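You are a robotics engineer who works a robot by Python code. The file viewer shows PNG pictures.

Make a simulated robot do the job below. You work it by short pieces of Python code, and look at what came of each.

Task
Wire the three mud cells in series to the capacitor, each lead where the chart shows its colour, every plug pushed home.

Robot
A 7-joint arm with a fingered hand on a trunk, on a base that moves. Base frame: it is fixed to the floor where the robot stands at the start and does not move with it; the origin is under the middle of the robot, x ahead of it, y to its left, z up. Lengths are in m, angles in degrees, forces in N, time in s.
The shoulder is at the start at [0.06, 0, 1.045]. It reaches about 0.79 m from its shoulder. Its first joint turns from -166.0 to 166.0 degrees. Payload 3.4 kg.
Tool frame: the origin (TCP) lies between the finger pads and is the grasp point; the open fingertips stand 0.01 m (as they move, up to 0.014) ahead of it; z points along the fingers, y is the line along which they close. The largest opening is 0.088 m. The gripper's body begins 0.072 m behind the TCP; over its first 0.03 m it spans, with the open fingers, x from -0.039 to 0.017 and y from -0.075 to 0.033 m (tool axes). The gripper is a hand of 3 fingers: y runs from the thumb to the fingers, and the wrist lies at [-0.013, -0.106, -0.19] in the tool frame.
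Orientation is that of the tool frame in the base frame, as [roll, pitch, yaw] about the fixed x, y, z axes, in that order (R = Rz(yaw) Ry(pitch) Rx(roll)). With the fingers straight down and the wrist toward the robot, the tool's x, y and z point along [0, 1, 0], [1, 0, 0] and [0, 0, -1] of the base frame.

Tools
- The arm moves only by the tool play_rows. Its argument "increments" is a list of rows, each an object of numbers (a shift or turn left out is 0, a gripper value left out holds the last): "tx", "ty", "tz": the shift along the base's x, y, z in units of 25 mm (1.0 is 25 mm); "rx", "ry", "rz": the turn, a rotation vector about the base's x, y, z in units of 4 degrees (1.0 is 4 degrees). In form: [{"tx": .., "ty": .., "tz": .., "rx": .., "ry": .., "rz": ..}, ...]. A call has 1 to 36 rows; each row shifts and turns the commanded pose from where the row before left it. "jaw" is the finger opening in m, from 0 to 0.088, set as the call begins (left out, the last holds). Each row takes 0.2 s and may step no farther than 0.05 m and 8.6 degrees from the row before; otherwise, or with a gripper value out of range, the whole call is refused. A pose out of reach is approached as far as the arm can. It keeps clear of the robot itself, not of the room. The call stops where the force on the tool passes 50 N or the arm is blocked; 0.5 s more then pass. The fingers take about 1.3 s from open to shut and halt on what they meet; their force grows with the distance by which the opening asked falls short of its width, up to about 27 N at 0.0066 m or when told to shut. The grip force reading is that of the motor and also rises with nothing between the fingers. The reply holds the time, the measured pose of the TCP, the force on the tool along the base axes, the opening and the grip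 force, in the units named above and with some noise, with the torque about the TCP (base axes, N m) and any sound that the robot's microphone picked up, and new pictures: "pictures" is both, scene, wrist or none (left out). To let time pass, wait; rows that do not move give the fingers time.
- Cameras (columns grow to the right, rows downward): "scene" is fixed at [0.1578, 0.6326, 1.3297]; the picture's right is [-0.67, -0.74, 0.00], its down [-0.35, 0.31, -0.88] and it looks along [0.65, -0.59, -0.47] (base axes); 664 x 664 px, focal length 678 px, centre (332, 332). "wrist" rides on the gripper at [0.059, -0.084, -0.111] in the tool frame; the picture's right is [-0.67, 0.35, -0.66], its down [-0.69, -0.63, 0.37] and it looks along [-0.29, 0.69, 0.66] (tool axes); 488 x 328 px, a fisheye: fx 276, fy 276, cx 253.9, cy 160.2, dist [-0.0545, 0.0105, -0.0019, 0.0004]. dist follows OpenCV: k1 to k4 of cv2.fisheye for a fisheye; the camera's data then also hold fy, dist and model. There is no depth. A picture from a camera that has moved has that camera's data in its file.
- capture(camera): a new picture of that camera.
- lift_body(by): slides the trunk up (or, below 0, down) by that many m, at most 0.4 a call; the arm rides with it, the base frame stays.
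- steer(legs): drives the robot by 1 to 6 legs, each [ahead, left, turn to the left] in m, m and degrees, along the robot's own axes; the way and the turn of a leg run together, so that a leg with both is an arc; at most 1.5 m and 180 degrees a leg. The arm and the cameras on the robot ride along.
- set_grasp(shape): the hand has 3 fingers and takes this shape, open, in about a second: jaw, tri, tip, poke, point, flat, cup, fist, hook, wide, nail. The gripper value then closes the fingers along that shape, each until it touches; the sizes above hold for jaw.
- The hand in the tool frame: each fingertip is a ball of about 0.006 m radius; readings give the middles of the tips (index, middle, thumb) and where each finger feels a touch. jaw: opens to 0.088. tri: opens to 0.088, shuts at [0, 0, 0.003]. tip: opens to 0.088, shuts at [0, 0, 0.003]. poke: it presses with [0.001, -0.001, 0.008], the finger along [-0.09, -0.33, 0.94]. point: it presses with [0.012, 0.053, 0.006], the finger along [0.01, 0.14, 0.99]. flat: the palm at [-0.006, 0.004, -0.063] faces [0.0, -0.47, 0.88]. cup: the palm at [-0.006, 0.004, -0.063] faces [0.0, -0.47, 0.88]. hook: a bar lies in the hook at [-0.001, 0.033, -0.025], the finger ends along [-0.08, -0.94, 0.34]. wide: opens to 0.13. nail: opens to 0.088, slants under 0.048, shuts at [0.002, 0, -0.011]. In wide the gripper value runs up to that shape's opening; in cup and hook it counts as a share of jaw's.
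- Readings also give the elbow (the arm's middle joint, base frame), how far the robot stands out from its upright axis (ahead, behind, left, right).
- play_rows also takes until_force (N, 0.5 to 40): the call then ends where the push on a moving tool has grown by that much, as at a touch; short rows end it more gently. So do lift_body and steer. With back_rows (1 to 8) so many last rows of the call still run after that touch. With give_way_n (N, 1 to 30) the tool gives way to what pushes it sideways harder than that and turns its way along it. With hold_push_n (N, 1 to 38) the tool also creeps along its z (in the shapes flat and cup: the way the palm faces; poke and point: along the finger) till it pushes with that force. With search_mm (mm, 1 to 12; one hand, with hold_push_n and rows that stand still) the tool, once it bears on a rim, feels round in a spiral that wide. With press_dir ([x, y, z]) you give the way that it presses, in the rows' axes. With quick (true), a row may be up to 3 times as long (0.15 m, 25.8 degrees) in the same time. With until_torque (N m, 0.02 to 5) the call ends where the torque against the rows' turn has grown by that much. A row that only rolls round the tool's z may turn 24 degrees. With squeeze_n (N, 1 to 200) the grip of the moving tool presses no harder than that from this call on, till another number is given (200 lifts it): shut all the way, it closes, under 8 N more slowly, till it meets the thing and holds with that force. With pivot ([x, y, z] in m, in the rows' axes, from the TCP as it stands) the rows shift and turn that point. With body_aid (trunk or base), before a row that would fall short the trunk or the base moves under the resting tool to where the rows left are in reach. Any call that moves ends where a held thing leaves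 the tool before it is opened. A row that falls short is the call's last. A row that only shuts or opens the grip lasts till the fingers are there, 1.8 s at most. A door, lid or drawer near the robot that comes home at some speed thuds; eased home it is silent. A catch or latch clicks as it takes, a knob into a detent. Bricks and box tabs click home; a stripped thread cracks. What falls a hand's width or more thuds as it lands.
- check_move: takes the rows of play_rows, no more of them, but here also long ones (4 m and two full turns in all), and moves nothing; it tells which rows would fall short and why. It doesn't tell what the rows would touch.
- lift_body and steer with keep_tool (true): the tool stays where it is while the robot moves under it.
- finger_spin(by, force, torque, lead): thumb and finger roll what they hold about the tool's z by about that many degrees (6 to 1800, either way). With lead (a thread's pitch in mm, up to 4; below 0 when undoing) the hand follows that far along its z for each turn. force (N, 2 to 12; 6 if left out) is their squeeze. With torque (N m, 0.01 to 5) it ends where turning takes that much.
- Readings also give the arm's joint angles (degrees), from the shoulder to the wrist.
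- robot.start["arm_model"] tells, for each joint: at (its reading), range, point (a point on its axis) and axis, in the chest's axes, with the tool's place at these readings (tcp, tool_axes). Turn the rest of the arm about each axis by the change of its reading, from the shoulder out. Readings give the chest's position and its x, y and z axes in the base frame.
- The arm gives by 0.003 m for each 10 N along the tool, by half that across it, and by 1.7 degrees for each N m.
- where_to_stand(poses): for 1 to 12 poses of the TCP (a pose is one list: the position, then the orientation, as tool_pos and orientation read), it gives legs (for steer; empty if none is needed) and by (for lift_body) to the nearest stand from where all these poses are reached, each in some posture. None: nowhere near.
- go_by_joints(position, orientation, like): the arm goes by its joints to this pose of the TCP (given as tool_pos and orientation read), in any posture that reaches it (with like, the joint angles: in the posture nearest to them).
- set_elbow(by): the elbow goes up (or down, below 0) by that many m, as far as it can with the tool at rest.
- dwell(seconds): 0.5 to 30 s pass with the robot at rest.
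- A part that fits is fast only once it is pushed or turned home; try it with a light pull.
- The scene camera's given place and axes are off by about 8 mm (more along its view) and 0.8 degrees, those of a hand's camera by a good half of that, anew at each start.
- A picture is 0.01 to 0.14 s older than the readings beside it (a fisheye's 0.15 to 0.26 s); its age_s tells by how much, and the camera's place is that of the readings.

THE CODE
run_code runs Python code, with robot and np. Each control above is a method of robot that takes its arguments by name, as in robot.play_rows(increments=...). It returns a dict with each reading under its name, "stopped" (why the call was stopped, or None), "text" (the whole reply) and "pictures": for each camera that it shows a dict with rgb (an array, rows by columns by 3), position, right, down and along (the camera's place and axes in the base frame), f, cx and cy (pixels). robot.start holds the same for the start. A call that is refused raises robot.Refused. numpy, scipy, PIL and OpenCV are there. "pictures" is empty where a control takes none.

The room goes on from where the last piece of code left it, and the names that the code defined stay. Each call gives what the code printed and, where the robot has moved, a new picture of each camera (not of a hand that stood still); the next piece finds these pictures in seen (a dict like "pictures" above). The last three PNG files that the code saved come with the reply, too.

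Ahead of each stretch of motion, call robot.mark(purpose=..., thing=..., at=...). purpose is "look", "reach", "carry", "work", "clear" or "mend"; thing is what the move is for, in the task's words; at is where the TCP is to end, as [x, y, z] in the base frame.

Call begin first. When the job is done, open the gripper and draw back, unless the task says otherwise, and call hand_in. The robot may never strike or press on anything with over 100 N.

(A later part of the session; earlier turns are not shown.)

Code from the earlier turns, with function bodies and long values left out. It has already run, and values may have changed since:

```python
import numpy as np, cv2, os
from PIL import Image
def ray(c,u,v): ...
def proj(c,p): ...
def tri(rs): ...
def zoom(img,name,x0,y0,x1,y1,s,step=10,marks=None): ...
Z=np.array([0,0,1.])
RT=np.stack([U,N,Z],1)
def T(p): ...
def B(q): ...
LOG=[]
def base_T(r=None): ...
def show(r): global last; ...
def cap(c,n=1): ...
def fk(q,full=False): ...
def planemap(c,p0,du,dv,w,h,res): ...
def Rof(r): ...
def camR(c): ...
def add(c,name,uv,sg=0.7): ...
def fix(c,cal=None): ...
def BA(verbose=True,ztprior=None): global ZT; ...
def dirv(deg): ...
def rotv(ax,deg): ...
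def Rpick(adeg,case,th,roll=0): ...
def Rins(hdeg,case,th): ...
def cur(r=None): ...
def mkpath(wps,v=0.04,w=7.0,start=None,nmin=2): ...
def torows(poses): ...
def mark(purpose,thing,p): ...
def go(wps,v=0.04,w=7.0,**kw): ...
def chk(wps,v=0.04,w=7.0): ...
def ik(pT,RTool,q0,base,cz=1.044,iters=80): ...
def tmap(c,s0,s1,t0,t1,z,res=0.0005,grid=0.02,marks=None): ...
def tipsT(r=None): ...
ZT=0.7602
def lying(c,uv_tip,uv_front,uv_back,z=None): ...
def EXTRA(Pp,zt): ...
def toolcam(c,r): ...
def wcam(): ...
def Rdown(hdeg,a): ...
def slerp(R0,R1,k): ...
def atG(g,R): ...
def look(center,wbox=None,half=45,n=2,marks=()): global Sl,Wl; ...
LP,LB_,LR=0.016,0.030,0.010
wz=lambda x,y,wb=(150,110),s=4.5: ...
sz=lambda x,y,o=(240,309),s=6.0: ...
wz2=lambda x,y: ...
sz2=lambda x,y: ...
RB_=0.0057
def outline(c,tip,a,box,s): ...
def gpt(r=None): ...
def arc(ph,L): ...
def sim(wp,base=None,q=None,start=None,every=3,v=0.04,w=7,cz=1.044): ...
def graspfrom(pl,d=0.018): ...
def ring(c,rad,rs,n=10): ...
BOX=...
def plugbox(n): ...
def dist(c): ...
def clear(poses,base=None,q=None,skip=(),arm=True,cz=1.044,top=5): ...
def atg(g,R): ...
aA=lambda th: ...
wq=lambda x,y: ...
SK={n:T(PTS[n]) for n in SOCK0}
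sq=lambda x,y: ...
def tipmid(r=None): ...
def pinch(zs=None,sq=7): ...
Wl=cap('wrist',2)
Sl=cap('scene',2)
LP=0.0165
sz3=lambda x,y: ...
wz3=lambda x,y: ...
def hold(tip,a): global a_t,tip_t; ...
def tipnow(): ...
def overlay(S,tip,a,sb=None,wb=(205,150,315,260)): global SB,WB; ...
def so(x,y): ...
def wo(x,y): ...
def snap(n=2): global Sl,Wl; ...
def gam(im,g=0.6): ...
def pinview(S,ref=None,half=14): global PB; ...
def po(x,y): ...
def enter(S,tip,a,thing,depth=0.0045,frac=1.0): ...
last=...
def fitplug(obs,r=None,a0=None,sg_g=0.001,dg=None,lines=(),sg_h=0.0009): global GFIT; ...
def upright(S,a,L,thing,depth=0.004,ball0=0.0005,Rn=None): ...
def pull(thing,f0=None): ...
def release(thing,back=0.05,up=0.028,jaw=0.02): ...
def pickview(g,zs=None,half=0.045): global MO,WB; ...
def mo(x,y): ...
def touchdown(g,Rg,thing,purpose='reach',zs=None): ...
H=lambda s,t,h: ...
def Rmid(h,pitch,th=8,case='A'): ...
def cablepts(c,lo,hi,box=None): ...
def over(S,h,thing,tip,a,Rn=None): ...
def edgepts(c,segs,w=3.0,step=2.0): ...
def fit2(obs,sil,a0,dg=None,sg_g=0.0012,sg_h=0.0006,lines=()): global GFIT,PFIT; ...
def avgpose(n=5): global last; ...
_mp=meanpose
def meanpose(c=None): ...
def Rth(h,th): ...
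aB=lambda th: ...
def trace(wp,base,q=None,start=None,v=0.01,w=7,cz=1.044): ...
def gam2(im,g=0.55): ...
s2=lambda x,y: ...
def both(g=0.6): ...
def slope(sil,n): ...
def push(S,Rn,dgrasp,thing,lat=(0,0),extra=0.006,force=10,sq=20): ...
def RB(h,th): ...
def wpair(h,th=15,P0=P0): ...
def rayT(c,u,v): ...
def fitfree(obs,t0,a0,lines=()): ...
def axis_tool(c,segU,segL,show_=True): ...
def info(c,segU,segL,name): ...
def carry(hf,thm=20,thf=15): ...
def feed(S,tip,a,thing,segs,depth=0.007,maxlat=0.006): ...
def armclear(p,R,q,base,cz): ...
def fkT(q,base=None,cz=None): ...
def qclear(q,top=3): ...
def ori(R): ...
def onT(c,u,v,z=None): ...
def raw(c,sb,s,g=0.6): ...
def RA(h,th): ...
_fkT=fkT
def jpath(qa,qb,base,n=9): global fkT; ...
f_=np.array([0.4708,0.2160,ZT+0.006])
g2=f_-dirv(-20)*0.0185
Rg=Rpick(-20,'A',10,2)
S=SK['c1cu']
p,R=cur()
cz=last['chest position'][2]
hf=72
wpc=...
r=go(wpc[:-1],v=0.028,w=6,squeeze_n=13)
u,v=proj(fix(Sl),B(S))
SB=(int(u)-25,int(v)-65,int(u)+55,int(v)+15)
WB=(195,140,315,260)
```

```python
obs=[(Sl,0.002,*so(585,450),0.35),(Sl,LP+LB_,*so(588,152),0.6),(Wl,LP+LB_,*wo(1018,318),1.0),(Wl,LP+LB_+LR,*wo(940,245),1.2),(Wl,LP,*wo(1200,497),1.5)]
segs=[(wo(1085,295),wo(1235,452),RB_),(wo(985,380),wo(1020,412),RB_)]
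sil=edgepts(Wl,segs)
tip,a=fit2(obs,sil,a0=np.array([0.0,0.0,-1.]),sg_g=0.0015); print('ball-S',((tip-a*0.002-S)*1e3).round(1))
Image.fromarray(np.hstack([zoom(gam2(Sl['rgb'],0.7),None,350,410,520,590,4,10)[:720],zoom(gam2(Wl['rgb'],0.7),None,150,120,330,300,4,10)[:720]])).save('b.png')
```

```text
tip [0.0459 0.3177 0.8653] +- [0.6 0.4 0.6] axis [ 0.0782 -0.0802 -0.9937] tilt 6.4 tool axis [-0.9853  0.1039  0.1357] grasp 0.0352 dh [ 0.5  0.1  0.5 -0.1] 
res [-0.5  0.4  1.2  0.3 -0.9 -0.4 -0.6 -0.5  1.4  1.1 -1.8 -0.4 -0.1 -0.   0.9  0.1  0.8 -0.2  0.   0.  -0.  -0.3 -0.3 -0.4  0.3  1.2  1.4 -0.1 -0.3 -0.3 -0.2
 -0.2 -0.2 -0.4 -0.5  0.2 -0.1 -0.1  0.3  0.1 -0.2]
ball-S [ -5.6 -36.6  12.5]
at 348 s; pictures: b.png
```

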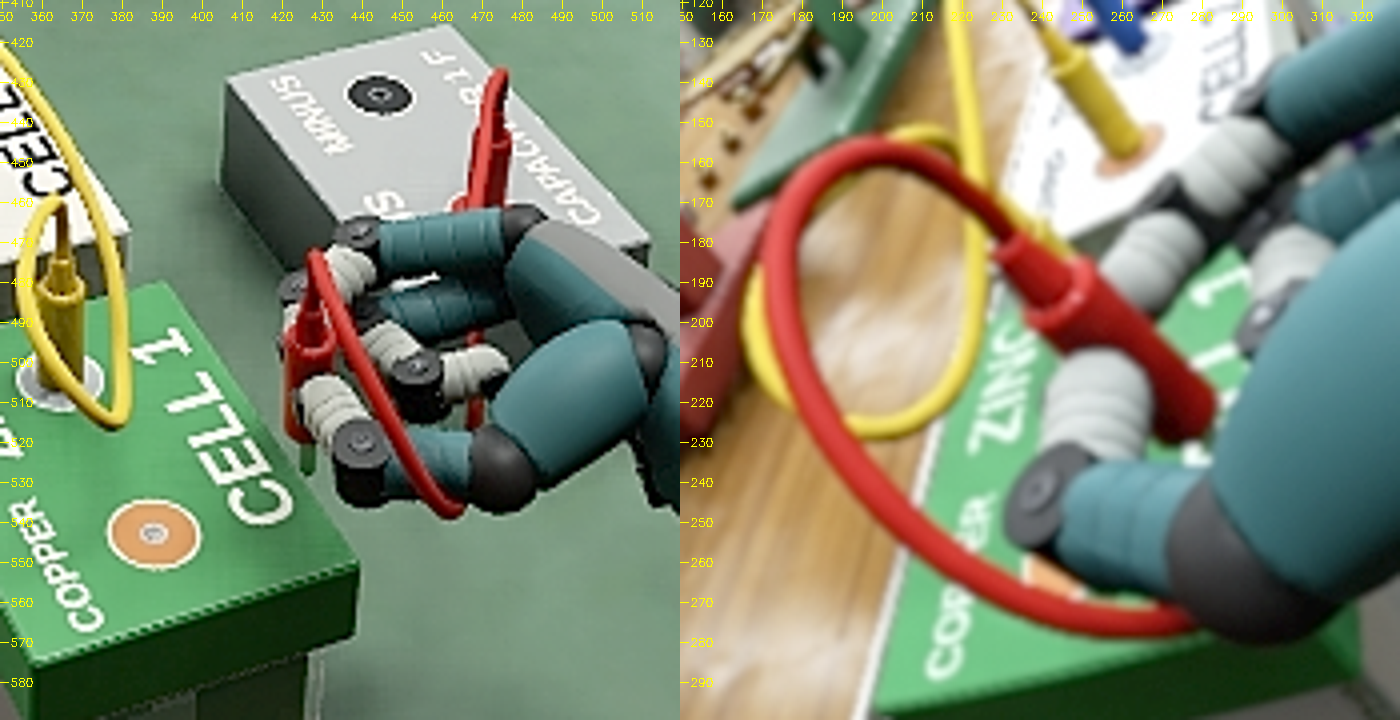

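```python
def dens(P,n=200):
    from scipy.interpolate import splprep,splev
    P=np.array(P,float); tck,_=splprep(P.T,s=0,k=min(3,len(P)-1)); return np.array(splev(np.linspace(0,1,n),tck)).T
def match(cw,Pw,cs,Ps):
    cw=fix(cw); cs=fix(cs); Rs=[ray(cs,*p_) for p_ in dens(Ps)]; out=[]; j0=0
    for pw in Pw:
        rw=ray(cw,*pw); es=[(tri([rw,r_])[1][0],j) for j,r_ in enumerate(Rs) if j>=j0-5]; e,j=min(es); j0=j
        out.append(T(tri([rw,Rs[j]])[0])); print(pw,out[-1].round(3),round(e*1e3,1),j)
    return np.array(out)
Lp=match(Wl,[(228,177),(214,162),(197,156),(180,168),(175,188),(183,217),(205,250),(235,272),(262,277),(278,273)],Sl,[(427.5,487),(428,478),(429,473),(433,479),(438,491),(448,515),(457,532),(463,538),(466,537)])
print('loop length',np.linalg.norm(np.diff(Lp,axis=0),axis=1).sum())
Sp=SK['plus']; dv=(Lp[-1]-Sp)*[1,1,0]; nrm=np.cross(dv,Z); nrm/=np.linalg.norm(nrm)
for uv in ((414,103),(411,90),(404,84),(396,92),(388,106),(383,116)):
    o,d=rayT(fix(Wl),*uv); print(uv,(o+d*((Sp-o)@nrm)/(d@nrm)).round(3))
print('straight',np.linalg.norm(Lp[-1]-Sp-[0,0,0.04]))
```

```text
(228, 177) [0.035 0.318 0.926] 0.1 60
(214, 162) [0.033 0.32  0.934] 2.6 55
(197, 156) [0.03  0.323 0.941] 3.2 50
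(180, 168) [0.024 0.328 0.945] 0.0 46
(175, 188) [0.014 0.329 0.942] 0.1 69
(183, 217) [0.005 0.328 0.934] 0.0 103
(205, 250) [-0.003  0.325  0.922] 0.1 142
(235, 272) [-0.006  0.319  0.909] 0.0 172
(262, 277) [-0.004  0.313  0.899] 0.1 184
(278, 273) [0.001 0.31  0.893] 0.0 186
loop length 0.09614478353081862
(414, 103) [0.174 0.188 0.839]
(411, 90) [0.177 0.185 0.852]
(404, 84) [0.164 0.194 0.867]
(396, 92) [0.141 0.211 0.875]
(388, 106) [0.119 0.226 0.878]
(383, 116) [0.107 0.235 0.879]
straight 0.22089069320152882
at 348 s; pictures: none, as the robot has not moved
```

```python
pt,Rt=PFIT; p,R=cur(); tip_t=Rt.T@(tip-pt); a_t=Rt.T@a
Rn=Rdown(79,a_t); pn=S+[0,0,0.0065]+(Rn@a_t)*0.002-Rn@tip_t+(p-pt)
wp=[(p*0.45+pn*0.55+[-0.002,0,0.001],slerp(R,Rn,.6)),(pn,Rn)]
clear(mkpath(wp,0.012)+[(pn-[0,0,0.012],Rn)],top=7)
mark('carry','second red plug to cell 1 copper socket',pn)
r=go(wp,v=0.012,w=4); print(r['fingertips'],r.get('touch'))
snap(3); SB=(int(u)-30,int(v)-48,int(u)+30,int(v)+12); both(); pinview(S); print(SB)
```

```text
clear: [(('fing', 'yloop'), -7, 4), (('fing', 'c1'), 0, 7), (('palm', 'c1'), 9, 7), (('fing', 'p_c1zn'), 16, 6), (('fing', 'yloop2'), 16, 6), (('thumb', 'c1'), 21, 7), (('thumb', 'yloop'), 22, 6)] ik err 0.0002 q [-27.  68.   2.  71.  85. -75.  48.]
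t 349.7 stopped None | TCP(table) [0.0524 0.3636 0.8922] ori [-143.8, -80.1, 20.3] F [-0.0892 -0.5762 -0.8   ] w 0.0061 grip 6.0
   q [-26.8, 64.8, 2.0, 72.3, 85.6, -74.6, 46.0] base [ 0.144 -0.289 89.969] chest z 1.0409
   rows 6 err mm [ 0.1 -0.6 -2.5] deg 0.24
[[0.0037, 0.006, -0.0104], [-0.0075, -0.0022, -0.0484], [0.0021, -0.0128, -0.0114]] [[0.0028, 0.004, -0.0114], None, [0.0027, -0.0081, -0.0116]]
pin box (373, 520, 401, 550) 24 socket px 387.7903692524184 542.6908291378861
(357, 494, 417, 554)
at 350 s; pictures: scene, wrist, a.png, b.png
```

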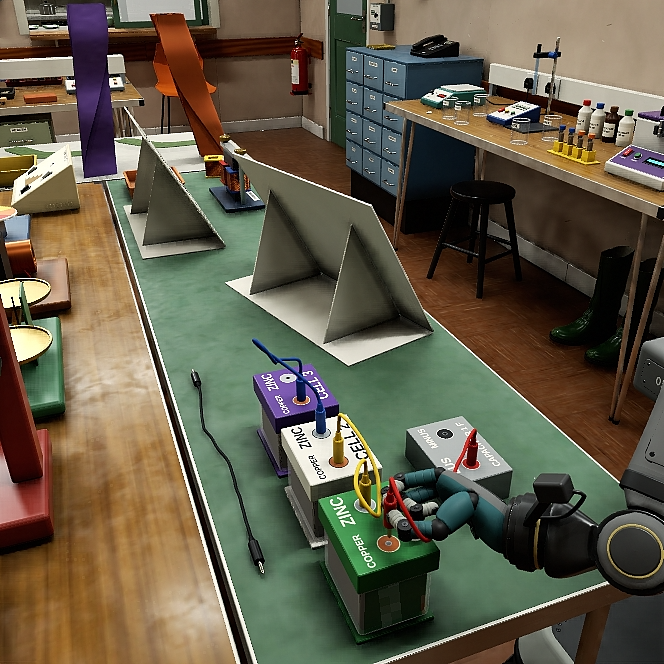

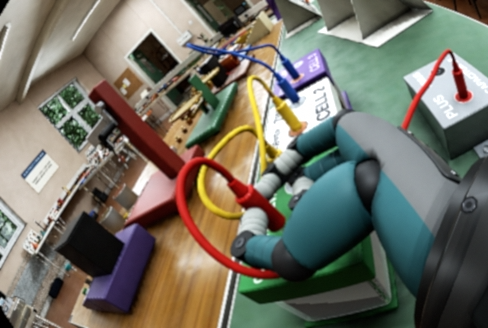

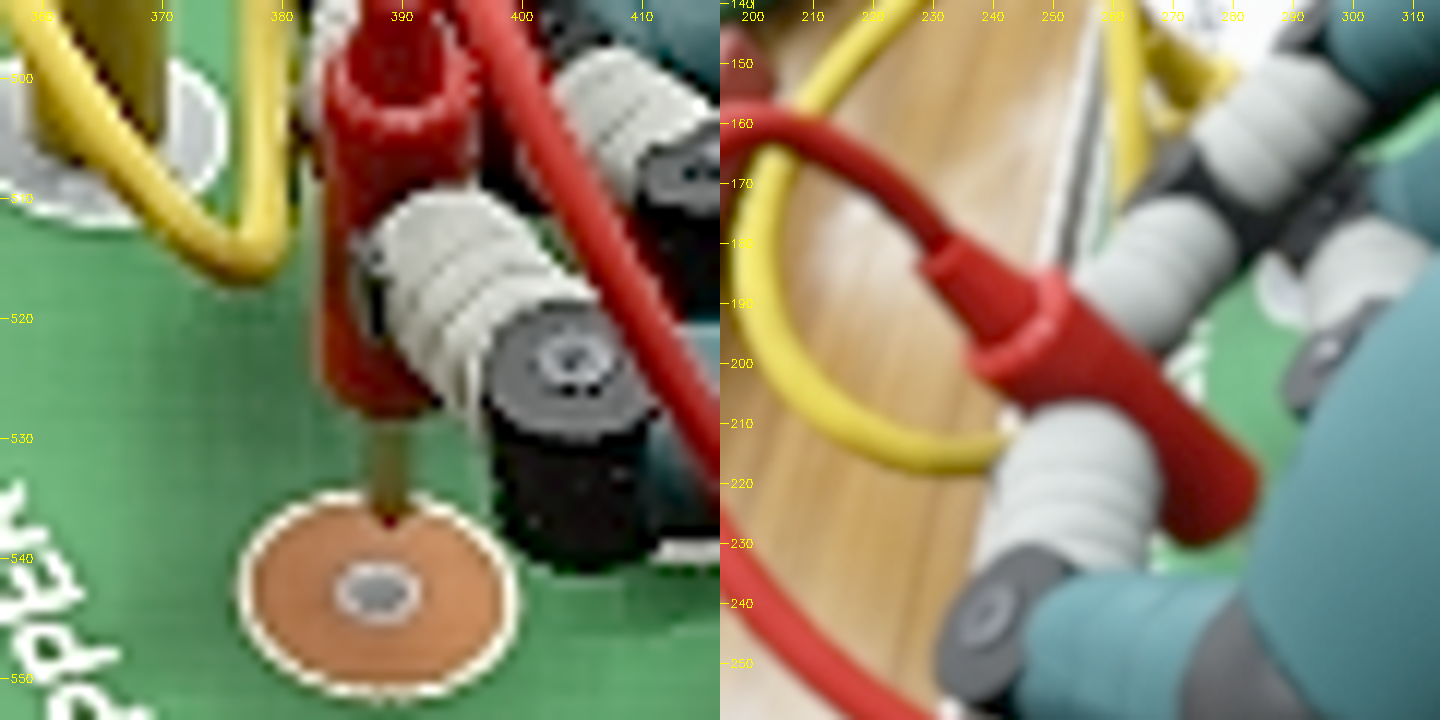

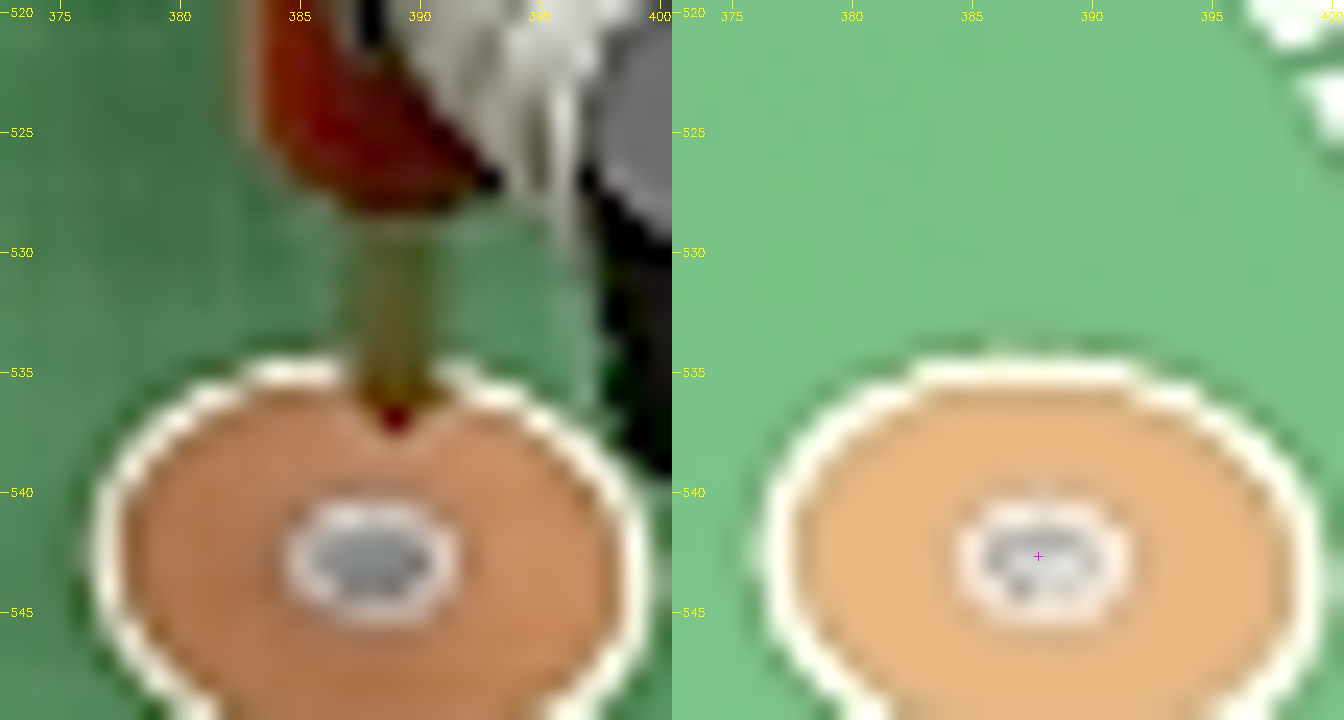

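```python
obs=[(Sl,0.002,388.9,535.2,0.35),(Sl,LP+LB_,*so(400,72),0.6),(Wl,LP+LB_,*wo(1016,321),1.0),(Wl,LP+LB_+LR,*wo(938,249),1.2),(Wl,LP,*wo(1205,497),1.5)]
segs=[(wo(1085,297),wo(1240,452),RB_),(wo(985,383),wo(1020,414),RB_)]
sil=edgepts(Wl,segs)
tip,a=fit2(obs,sil,a0=np.array([0.0,0.0,-1.]),sg_g=0.0015,dg=0.0352); print('ball-S',((tip-a*0.002-S)*1e3).round(1))
for w_,s_,r_ in LOG[-2:]:
    print(r_['t'],'reading',cur(r_)[0],'cam',_mp(w_)[0],'fk',_fkT(r_['joint angles'],base_T(),r_['chest position'][2])[0])
print('prev fit pose',pt,'now',PFIT[0],'commanded step',pn-p)
cw=fix(Wl)
for n in ('c1zn','c2cu','c2zn','plus'): print(n,proj(cw,B(SK[n])))
Image.fromarray(zoom(gam2(Wl['rgb'],0.8),None,240,60,488,220,5,20,[proj(cw,B(SK[n])) for n in ('c1zn','c2cu','c2zn','plus','c3cu')])).save('a.png')
```

```text
tip [0.0513 0.3539 0.8618] +- [0.6 0.4 0.6] axis [ 0.0226 -0.0097 -0.9997] tilt 1.4 tool axis [-0.983   0.1254  0.1344] grasp 0.0349 dh [ 0.5 -0.1  0.5 -0. ] 
res [-0.5  0.6  1.   0.1 -0.7 -0.2 -0.6 -0.4  1.1  0.9 -1.3 -0.3 -0.  -0.   0.9 -0.2  0.9 -0.1 -0.4 -0.1  0.  -0.  -0.  -0.1 -0.4 -0.1  1.   0.9  0.6 -0.1  0.4
 -0.2 -0.6 -0.2 -0.4 -0.5 -0.2 -0.2  0.5  0.1 -0.5  0. ]
ball-S [-0.1 -0.6  9. ]
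348.1 reading [0.0456 0.3283 0.8951] cam [0.0468 0.3286 0.8944] fk [0.0491 0.3303 0.896 ]
349.7 reading [0.0524 0.3636 0.8922] cam [0.0535 0.3633 0.8906] fk [0.056  0.3645 0.8916]
prev fit pose [0.0467 0.3285 0.8952] now [0.0535 0.3634 0.8919] commanded step [ 0.0069  0.0346 -0.0054]
c1zn [298.5651 180.2044]
c2cu [299.0126 126.9563]
c2zn [299.1603 100.0836]
plus [464.0416  95.1032]
at 350 s; pictures: a.png
```

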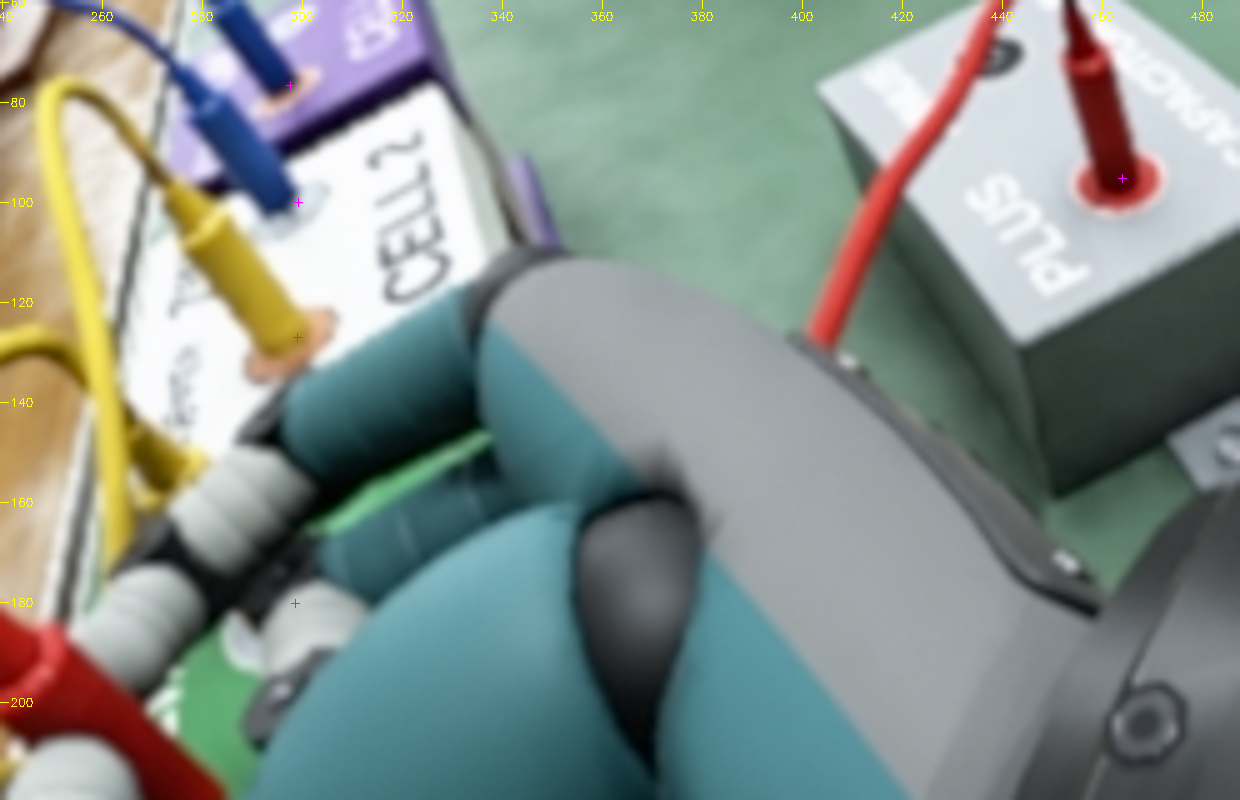

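```python
tip=S+np.array([0.0005,-0.0008,0.0084])+a*0.002
r=feed(S,tip,a,'second red plug into cell 1 copper socket',segs,depth=0.007); pinview(S)
```

```text
edge slope 44.1902756006048 44.161287000337644
t 351.9 stopped stopped in row 8: the force on the tool changed by as much as was asked; the commanded pose now lies on the row's line, as far along as the tool got | TCP(table) [0.0537 0.3646 0.8797] ori [-143.8, -80.1, 20.3] F [0.5934 0.1338 0.1   ] w 0.0053 grip 9.0
   q [-26.8, 66.8, 2.0, 70.8, 85.4, -74.6, 46.6] base [ 0.144 -0.289 89.969] chest z 1.0408
[-2.5835  0.5155 29.6121]
pin box (373, 520, 401, 550) 24 socket px 387.7903692524184 542.6908291378862
at 352 s; pictures: scene, wrist, a.png, b.png
```

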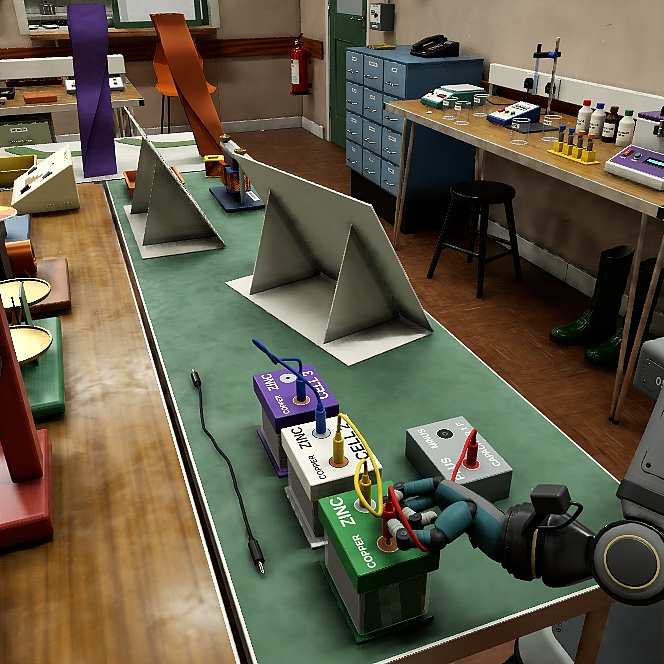

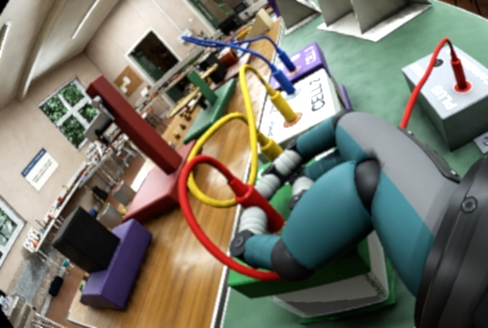

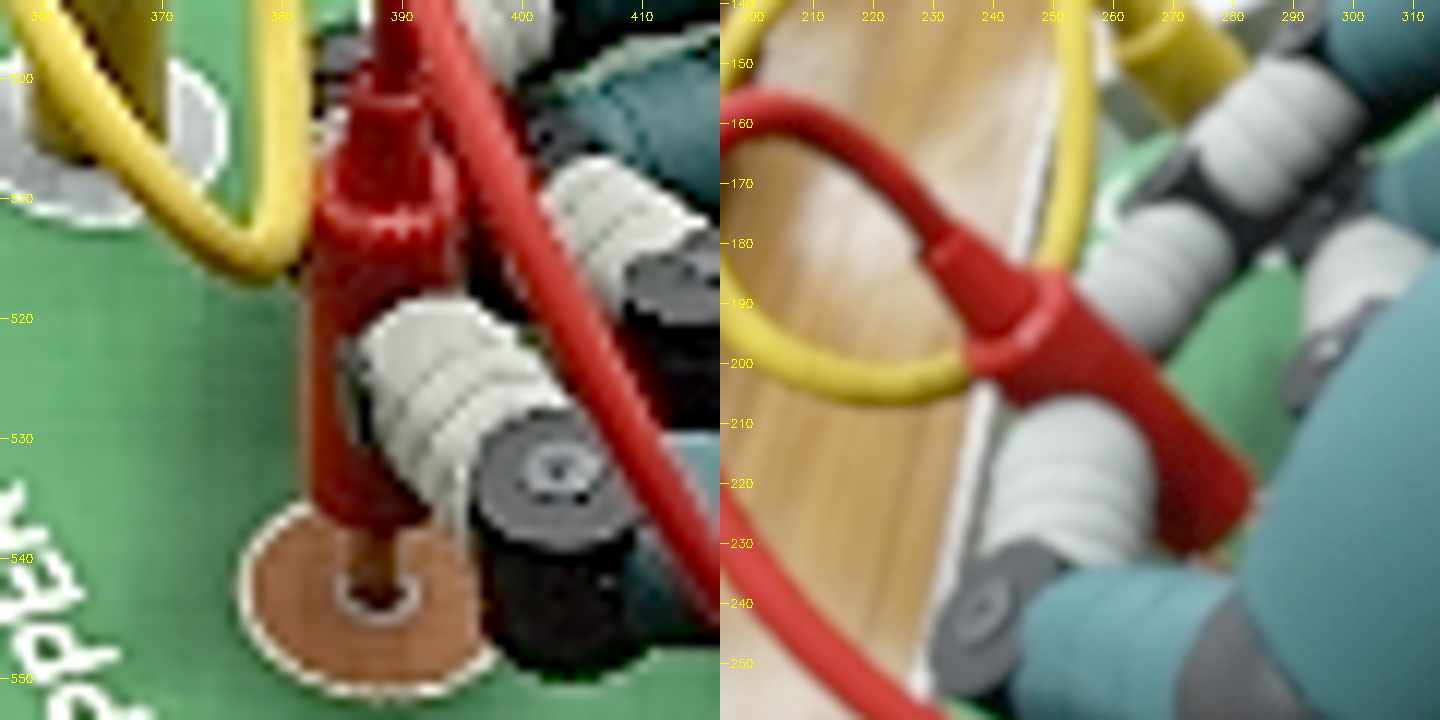

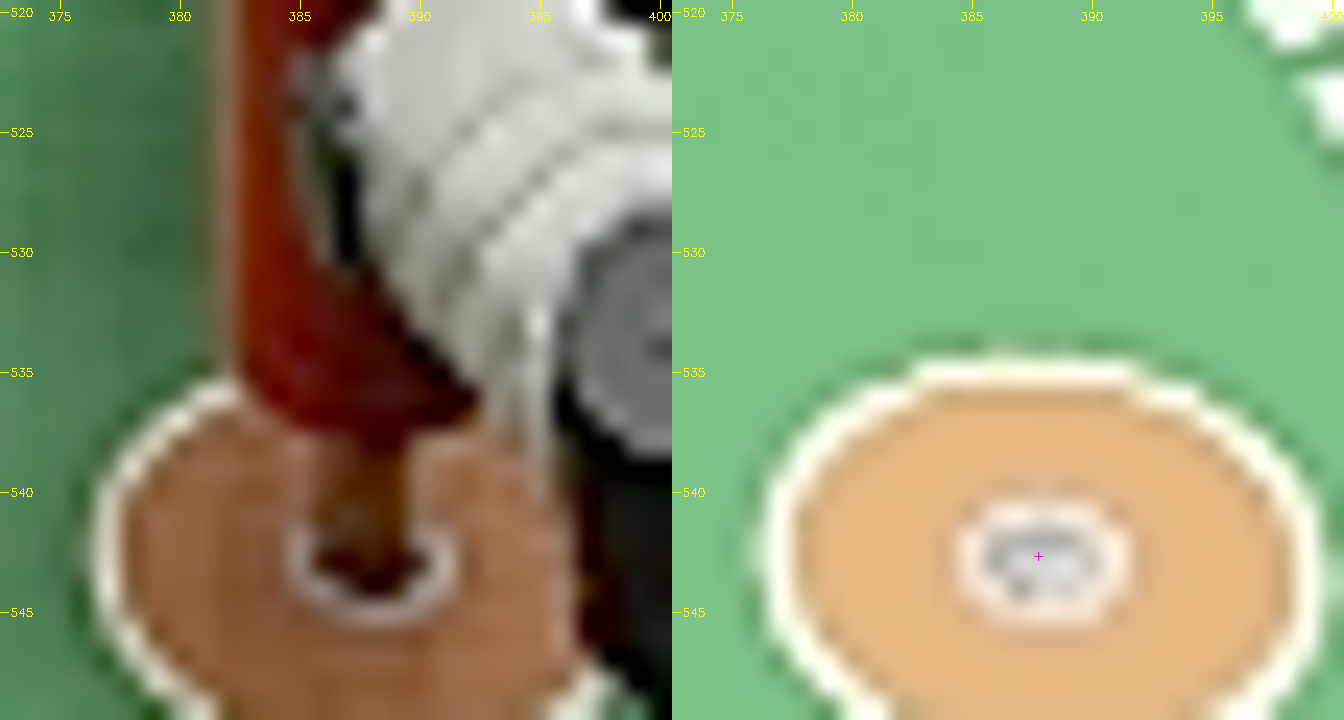

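```python
gt=tipmid()
for th,y in ((32,0.07),(38,0.07),(42,0.08)):
    Rn=Rdown(78,aA(th)+[0,y,0]); print(th); clear([atg(S+[0,0,0.0165],Rn)],top=6)
Rn=Rdown(78,aA(40)+[0,0.07,0]); p,R=cur(); trace([atg(S+[0,0,0.0165],Rn)],base_T(),cz=cz,w=5); chk([atg(S+[0,0,0.0165],Rn)],0.003,5)
```

```text
32
clear: [(('fing', 'yloop'), -1, 0), (('fing', 'c1'), -1, 0), (('thumb', 'c1'), 9, 0), (('fing', 'p_c1zn'), 12, 0), (('palm', 'yloop'), 13, 0), (('thumb', 'yloop'), 16, 0)] ik err 0.0 q [-20.  63.  10.  68.  98. -71.  18.]
38
clear: [(('fing', 'yloop'), -2, 0), (('fing', 'c1'), 2, 0), (('thumb', 'c1'), 9, 0), (('palm', 'yloop'), 10, 0), (('fing', 'p_c1zn'), 12, 0), (('thumb', 'yloop'), 15, 0)] ik err 0.0 q [-18.  63.  13.  65. 103. -72.  10.]
42
clear: [(('fing', 'yloop'), -3, 0), (('fing', 'c1'), 3, 0), (('palm', 'yloop'), 8, 0), (('thumb', 'c1'), 10, 0), (('fing', 'p_c1zn'), 11, 0), (('thumb', 'yloop'), 13, 0)] ik err 0.0 q [-17.  63.  15.  62. 106. -73.   5.]
   err 0.0001 end [-17.  62.  14.  64. 104. -72.   7.] min [-27.  62.   2.  64.  85. -75.   7.] max [-17.  67.  14.  72. 104. -71.  47.] maxstep 6.0
9 every row is in reach
fingertips at the last pose, as now bent (base frame): [[0.486, 0.259, 0.87], [0.457, 0.235, 0.888], [0.469, 0.269, 0.872]]
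at 352 s; pictures: scene, wrist
```

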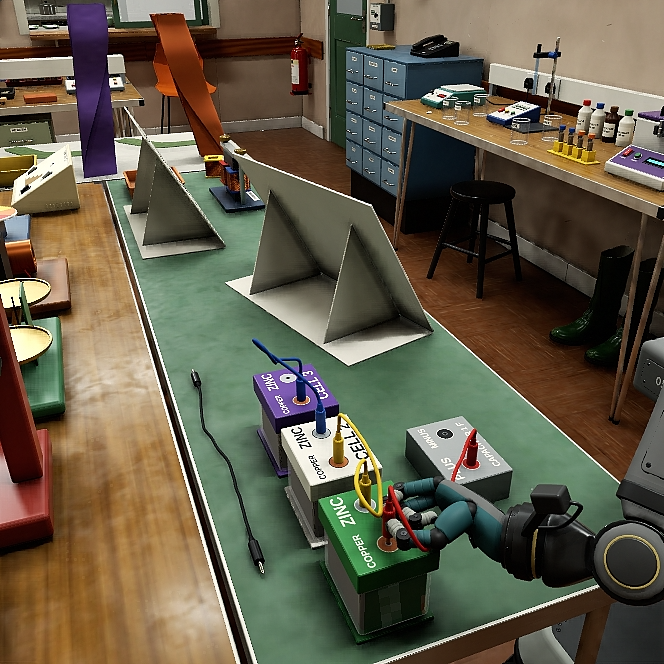

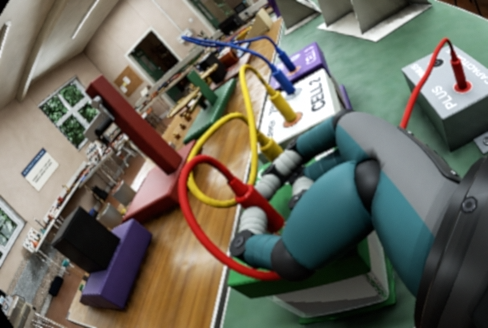

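```python
Rn=Rdown(78,aA(38)+[0,0.05,0])
r=push(S,Rn,0.0185,'second red plug home in cell 1 copper socket',lat=(0.0007,0.001),force=12,sq=17,extra=0.007)
if 'snap' in r['text']:
    r=pull('second red plug in cell 1 copper socket',f0=0.85*(RT.T@np.array(r['wrist_force']))[2]); print((gpt()-S)*1e3)
snap(2); both()
```

```text
t 354.6 stopped stopped in row 11: the force on the tool changed by as much as was asked; the commanded pose now lies on the row's line, as far along as the tool got | TCP(table) [0.0528 0.3627 0.8673] ori [-175.1, -51.8, 49.7] F [-0.4391  1.8727 -0.1   ] w 0.0042 grip 17.2
   q [-18.2, 61.9, 13.1, 64.7, 102.4, -72.2, 8.1] base [ 0.144 -0.289 89.969] chest z 1.0407
  g-S [-3.1  2.3 21.7] [[0.0037, 0.006, -0.0104], [-0.0075, -0.0022, -0.0484], [0.0021, -0.0128, -0.0114]] [[0.0016, 0.0034, -0.0081], None, [0.0019, -0.0083, -0.0103]] []
at 355 s; pictures: scene, wrist, a.png
```

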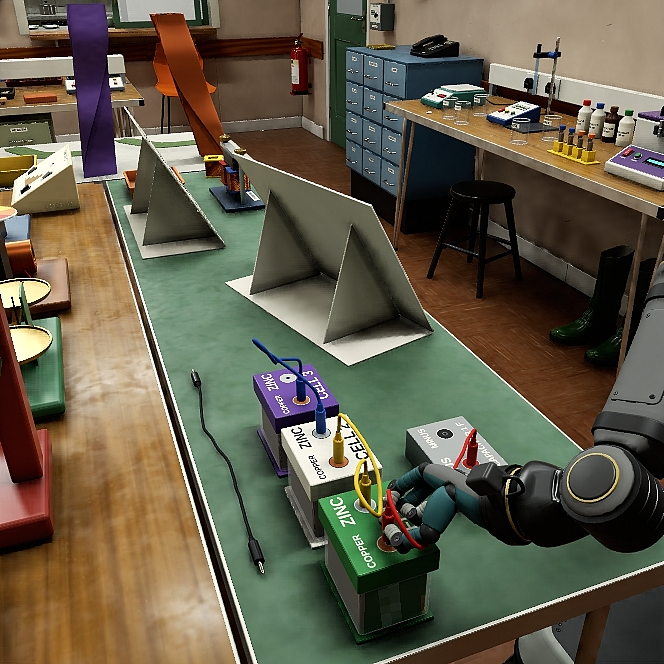

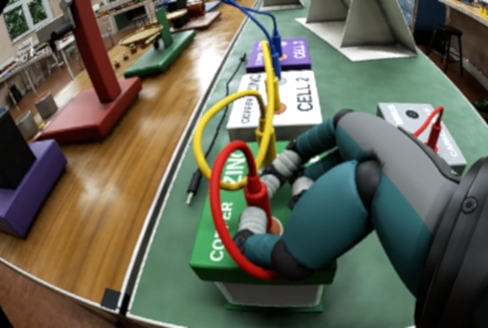

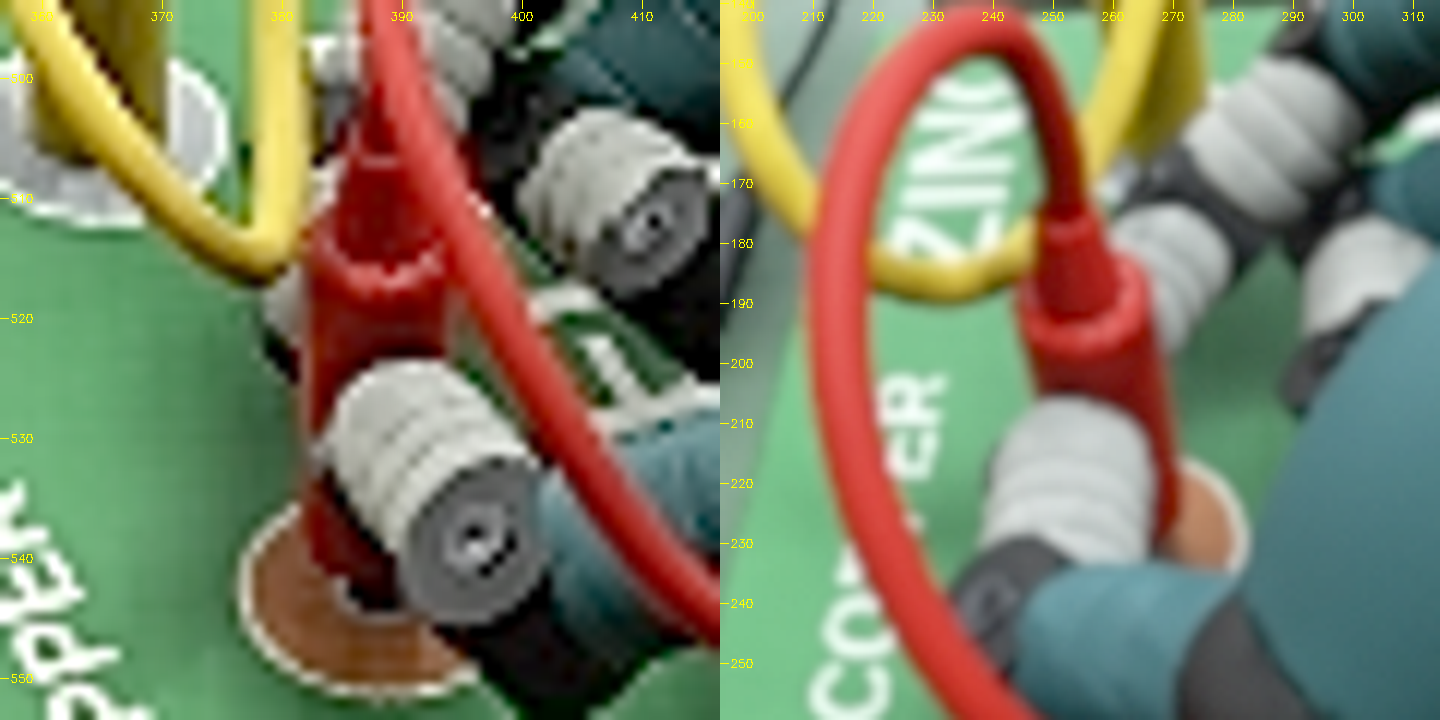

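```python
import inspect
print(BOX)
snap(2); print(SB,WB); both()
Image.fromarray(Sl['rgb']).save('b.png'); Image.fromarray(Wl['rgb']).save('c.png')
print(last['text'])
```

```text
{'c1': ([0.024, 0.313, 0.76], [0.134, 0.397, 0.856]), 'c2': ([0.152, 0.313, 0.76], [0.263, 0.397, 0.856]), 'c3': ([0.281, 0.313, 0.76], [0.393, 0.397, 0.856]), 'cap': ([0.15, 0.143, 0.76], [0.272, 0.228, 0.806]), 'table': ([0, 0, 0.7], [2, 1.0, np.float64(0.7609172114163422)]), 'p_c3cu': (array([0.3021, 0.3499, 0.8555]), array([0.3141, 0.3619, 0.8975])), 'p_c2zn': (array([0.2305, 0.3484, 0.8547]), array([0.2425, 0.3604, 0.8967])), 'p_c1zn': (array([0.1007, 0.3485, 0.8549]), array([0.1127, 0.3605, 0.8969])), 'p_c2cu': (array([0.1738, 0.3487, 0.855 ]), array([0.1858, 0.3607, 0.897 ])), 'yloop': (array([0.045, 0.335, 0.885]), array([0.115, 0.38 , 0.93 ])), 'yloop2': (array([0.11, 0.33, 0.91]), array([0.185, 0.36 , 0.95 ])), 'bloop': (array([0.23 , 0.35 , 0.895]), array([0.325, 0.43 , 0.99 ])), 'p_plus': (array([0.171 , 0.1796, 0.8054]), array([0.183 , 0.1916, 0.8474]))}
(357, 494, 417, 554) (195, 140, 315, 260)
t: 354.6
tool_pos: [0.4831, 0.2724, 0.8673]
orientation: [-175.1, -51.8, 49.7]
wrist_force: [0.3, 1.9, -0.1]
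ft_torque: [0.05, -0.01, 0.0]
width: 0.0042
grip_force: 17.2
shape: nail
fingertips: [[0.0037, 0.006, -0.0104], [-0.0075, -0.0022, -0.0484], [0.0021, -0.0128, -0.0114]]
touch: [[0.0016, 0.0034, -0.0081], -, [0.0019, -0.0083, -0.0103]]
joint angles: [-18.2, 61.9, 13.1, 64.7, 102.4, -72.2, 8.1]
elbow: [0.3515, -0.0692, 1.1341]
joints allow a turn about the tool's z of: [210.0, -360.0]
trunk travel left (down, up): [-0.514, 0.076]
robot x, y, heading: [0.3216, -0.3659, 67.8]
stands out: [0.66, 0.268, 0.281, 0.268]
chest position: [0.3194, -0.3657, 1.0407]
chest axes: [[0.3755, 0.9268, -0.0002], [-0.9268, 0.3755, -0.001], [-0.0009, 0.0005, 1.0]]
stopped in row 11: the force on the tool changed by as much as was asked; the commanded pose now lies on the row's line, as far along as the tool got
at 355 s; pictures: a.png, b.png, c.png
```

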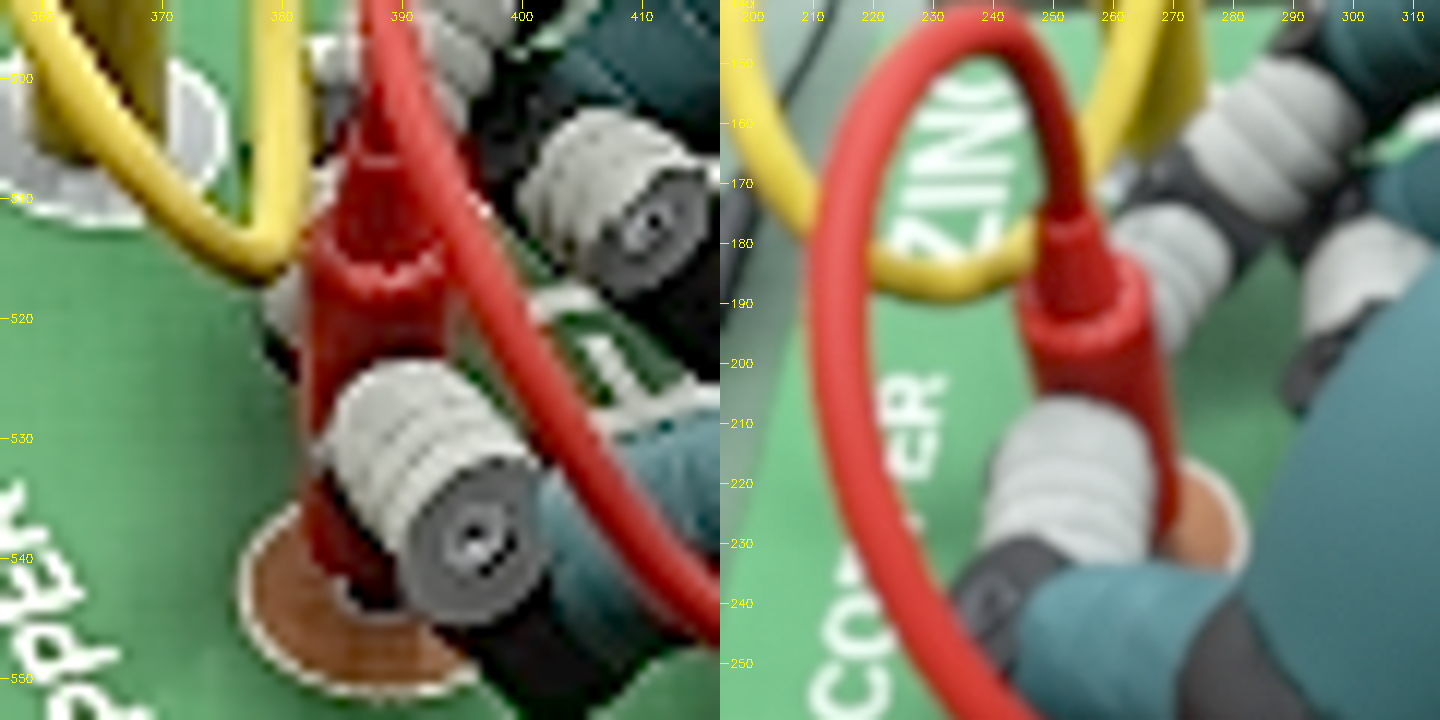

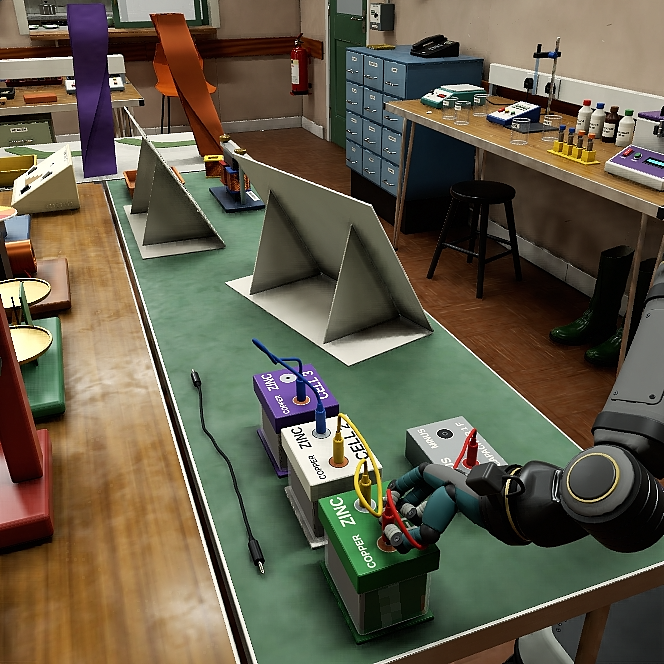

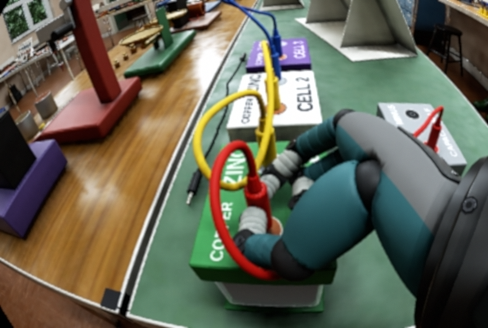

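```python
p,R=cur(); S=SK['c1cu']
sh=np.array([-0.0002,0.0012,0])
poses=[(p,R),(p+sh*0.6+[0,0,-0.0005],R)]+[(p+sh+[0,0,-k],R) for k in (0.002,0.004,0.006,0.008,0.010,0.012)]
mark('work','red plug into cell 1 copper',p+sh+[0,0,-0.005])
r=robot.play_rows(increments=torows(poses),until_force=13,squeeze_n=17); show(r)
print('g-S',((gpt()-S)*1e3).round(1),r['fingertips'],r.get('touch'),[l for l in r['text'].split('\n') if l.startswith('heard')])
snap(2); both()
```

```text
t 356.4 stopped stopped in row 7: the force on the tool changed by as much as was asked; the commanded pose now lies on the row's line, as far along as the tool got | TCP(table) [0.0528 0.3621 0.8644] ori [-175.3, -52.1, 49.8] F [ 0.4116 -0.4802 -3.7   ] w 0.0041 grip 16.7
   q [-18.4, 62.8, 13.0, 64.0, 102.1, -72.3, 8.5] base [ 0.144 -0.289 89.969] chest z 1.0406
g-S [-2.6  1.  18.7] [[0.0037, 0.006, -0.0104], [-0.0075, -0.0022, -0.0484], [0.0015, -0.0115, -0.0123]] [[0.0009, 0.0036, -0.0081], None, [0.0012, -0.0081, -0.0098]] ['heard: snap']
at 356 s; pictures: scene, wrist, a.png
```

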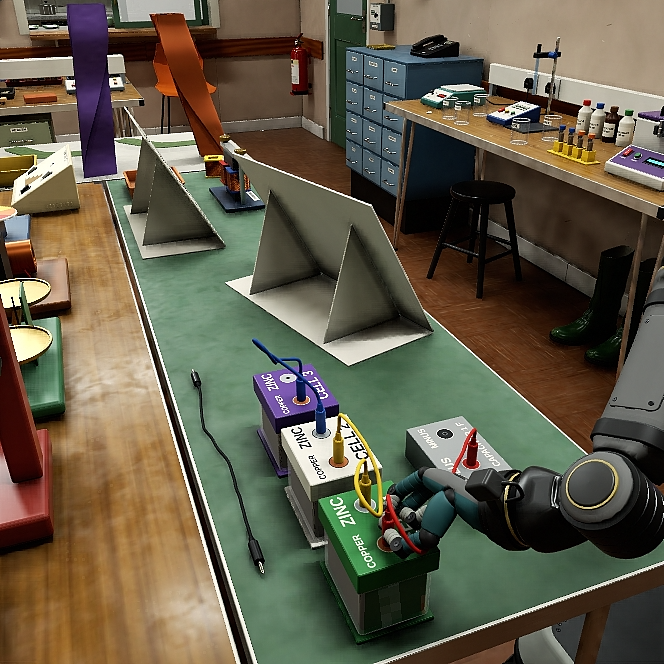

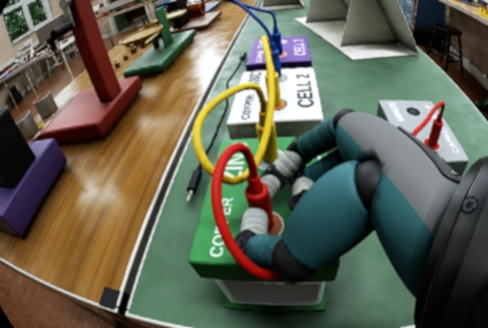

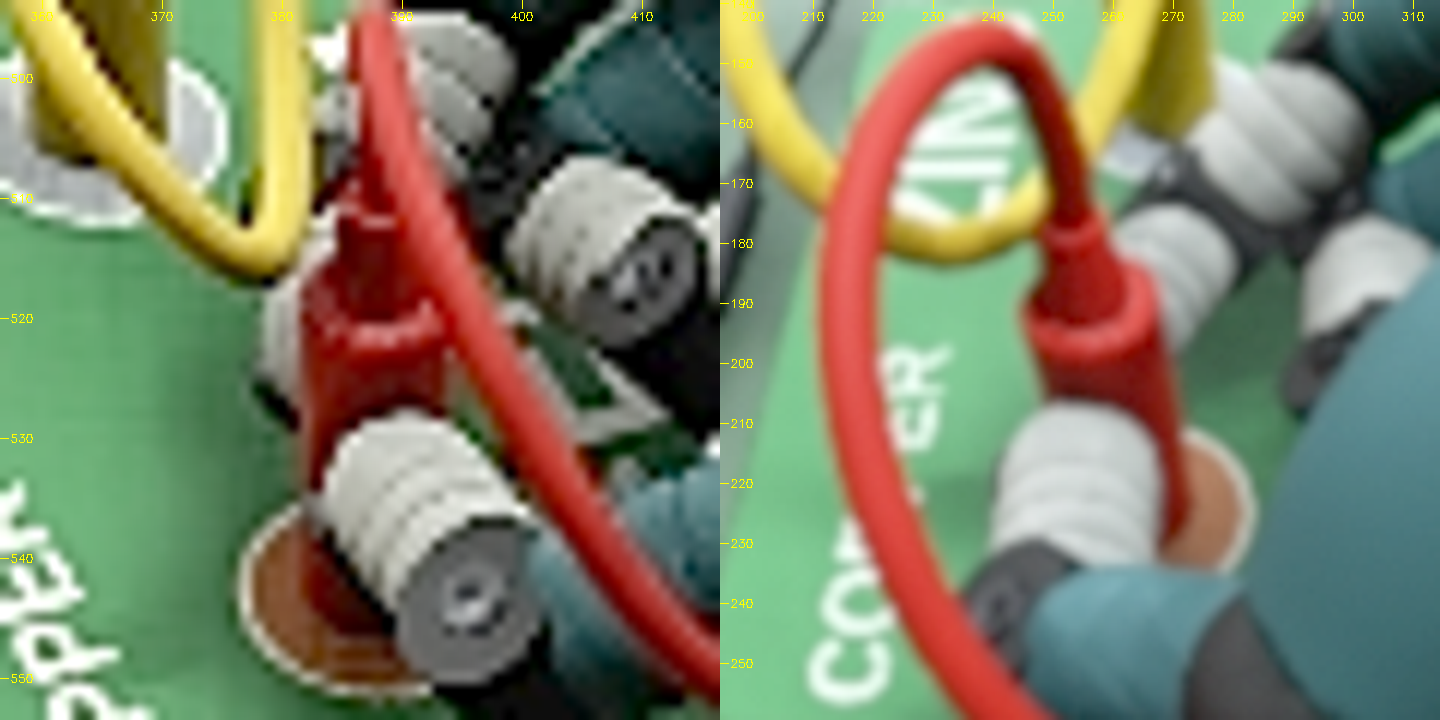

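```python
mark('work','red plug in cell 1 copper, light pull',cur()[0])
r=robot.dwell(seconds=0.6); show(r); print(r['text'])
```

```text
t 357.0 stopped None | TCP(table) [0.0528 0.3621 0.8648] ori [-175.3, -52.1, 49.7] F [-0.2744 -0.6517 -3.8   ] w 0.0035 grip 16.8
   q [-18.5, 62.8, 13.0, 64.0, 102.0, -72.2, 8.6] base [ 0.144 -0.289 89.969] chest z 1.0408
t: 357.0
tool_pos: [0.4829, 0.2719, 0.8648]
orientation: [-175.3, -52.1, 49.7]
wrist_force: [-0.5, -0.5, -3.8]
mean force: [-0.68, -0.13, -3.82]
ft_torque: [0.05, -0.02, 0.0]
width: 0.0035
grip_force: 16.8
shape: nail
fingertips: [[0.0037, 0.006, -0.0104], [-0.0075, -0.0022, -0.0484], [0.001, -0.0106, -0.0122]]
touch: [[0.0013, 0.0028, -0.0075], -, [0.0011, -0.0079, -0.009]]
joint angles: [-18.5, 62.8, 13.0, 64.0, 102.0, -72.2, 8.6]
elbow: [0.3534, -0.0645, 1.1308]
trunk travel left (down, up): [-0.514, 0.076]
robot x, y, heading: [0.3216, -0.3659, 67.8]
stands out: [0.66, 0.268, 0.281, 0.268]
chest position: [0.3194, -0.3654, 1.0408]
chest axes: [[0.3755, 0.9268, -0.0005], [-0.9268, 0.3755, -0.001], [-0.0008, 0.0008, 1.0]]
at 357 s; pictures: scene, wrist
```

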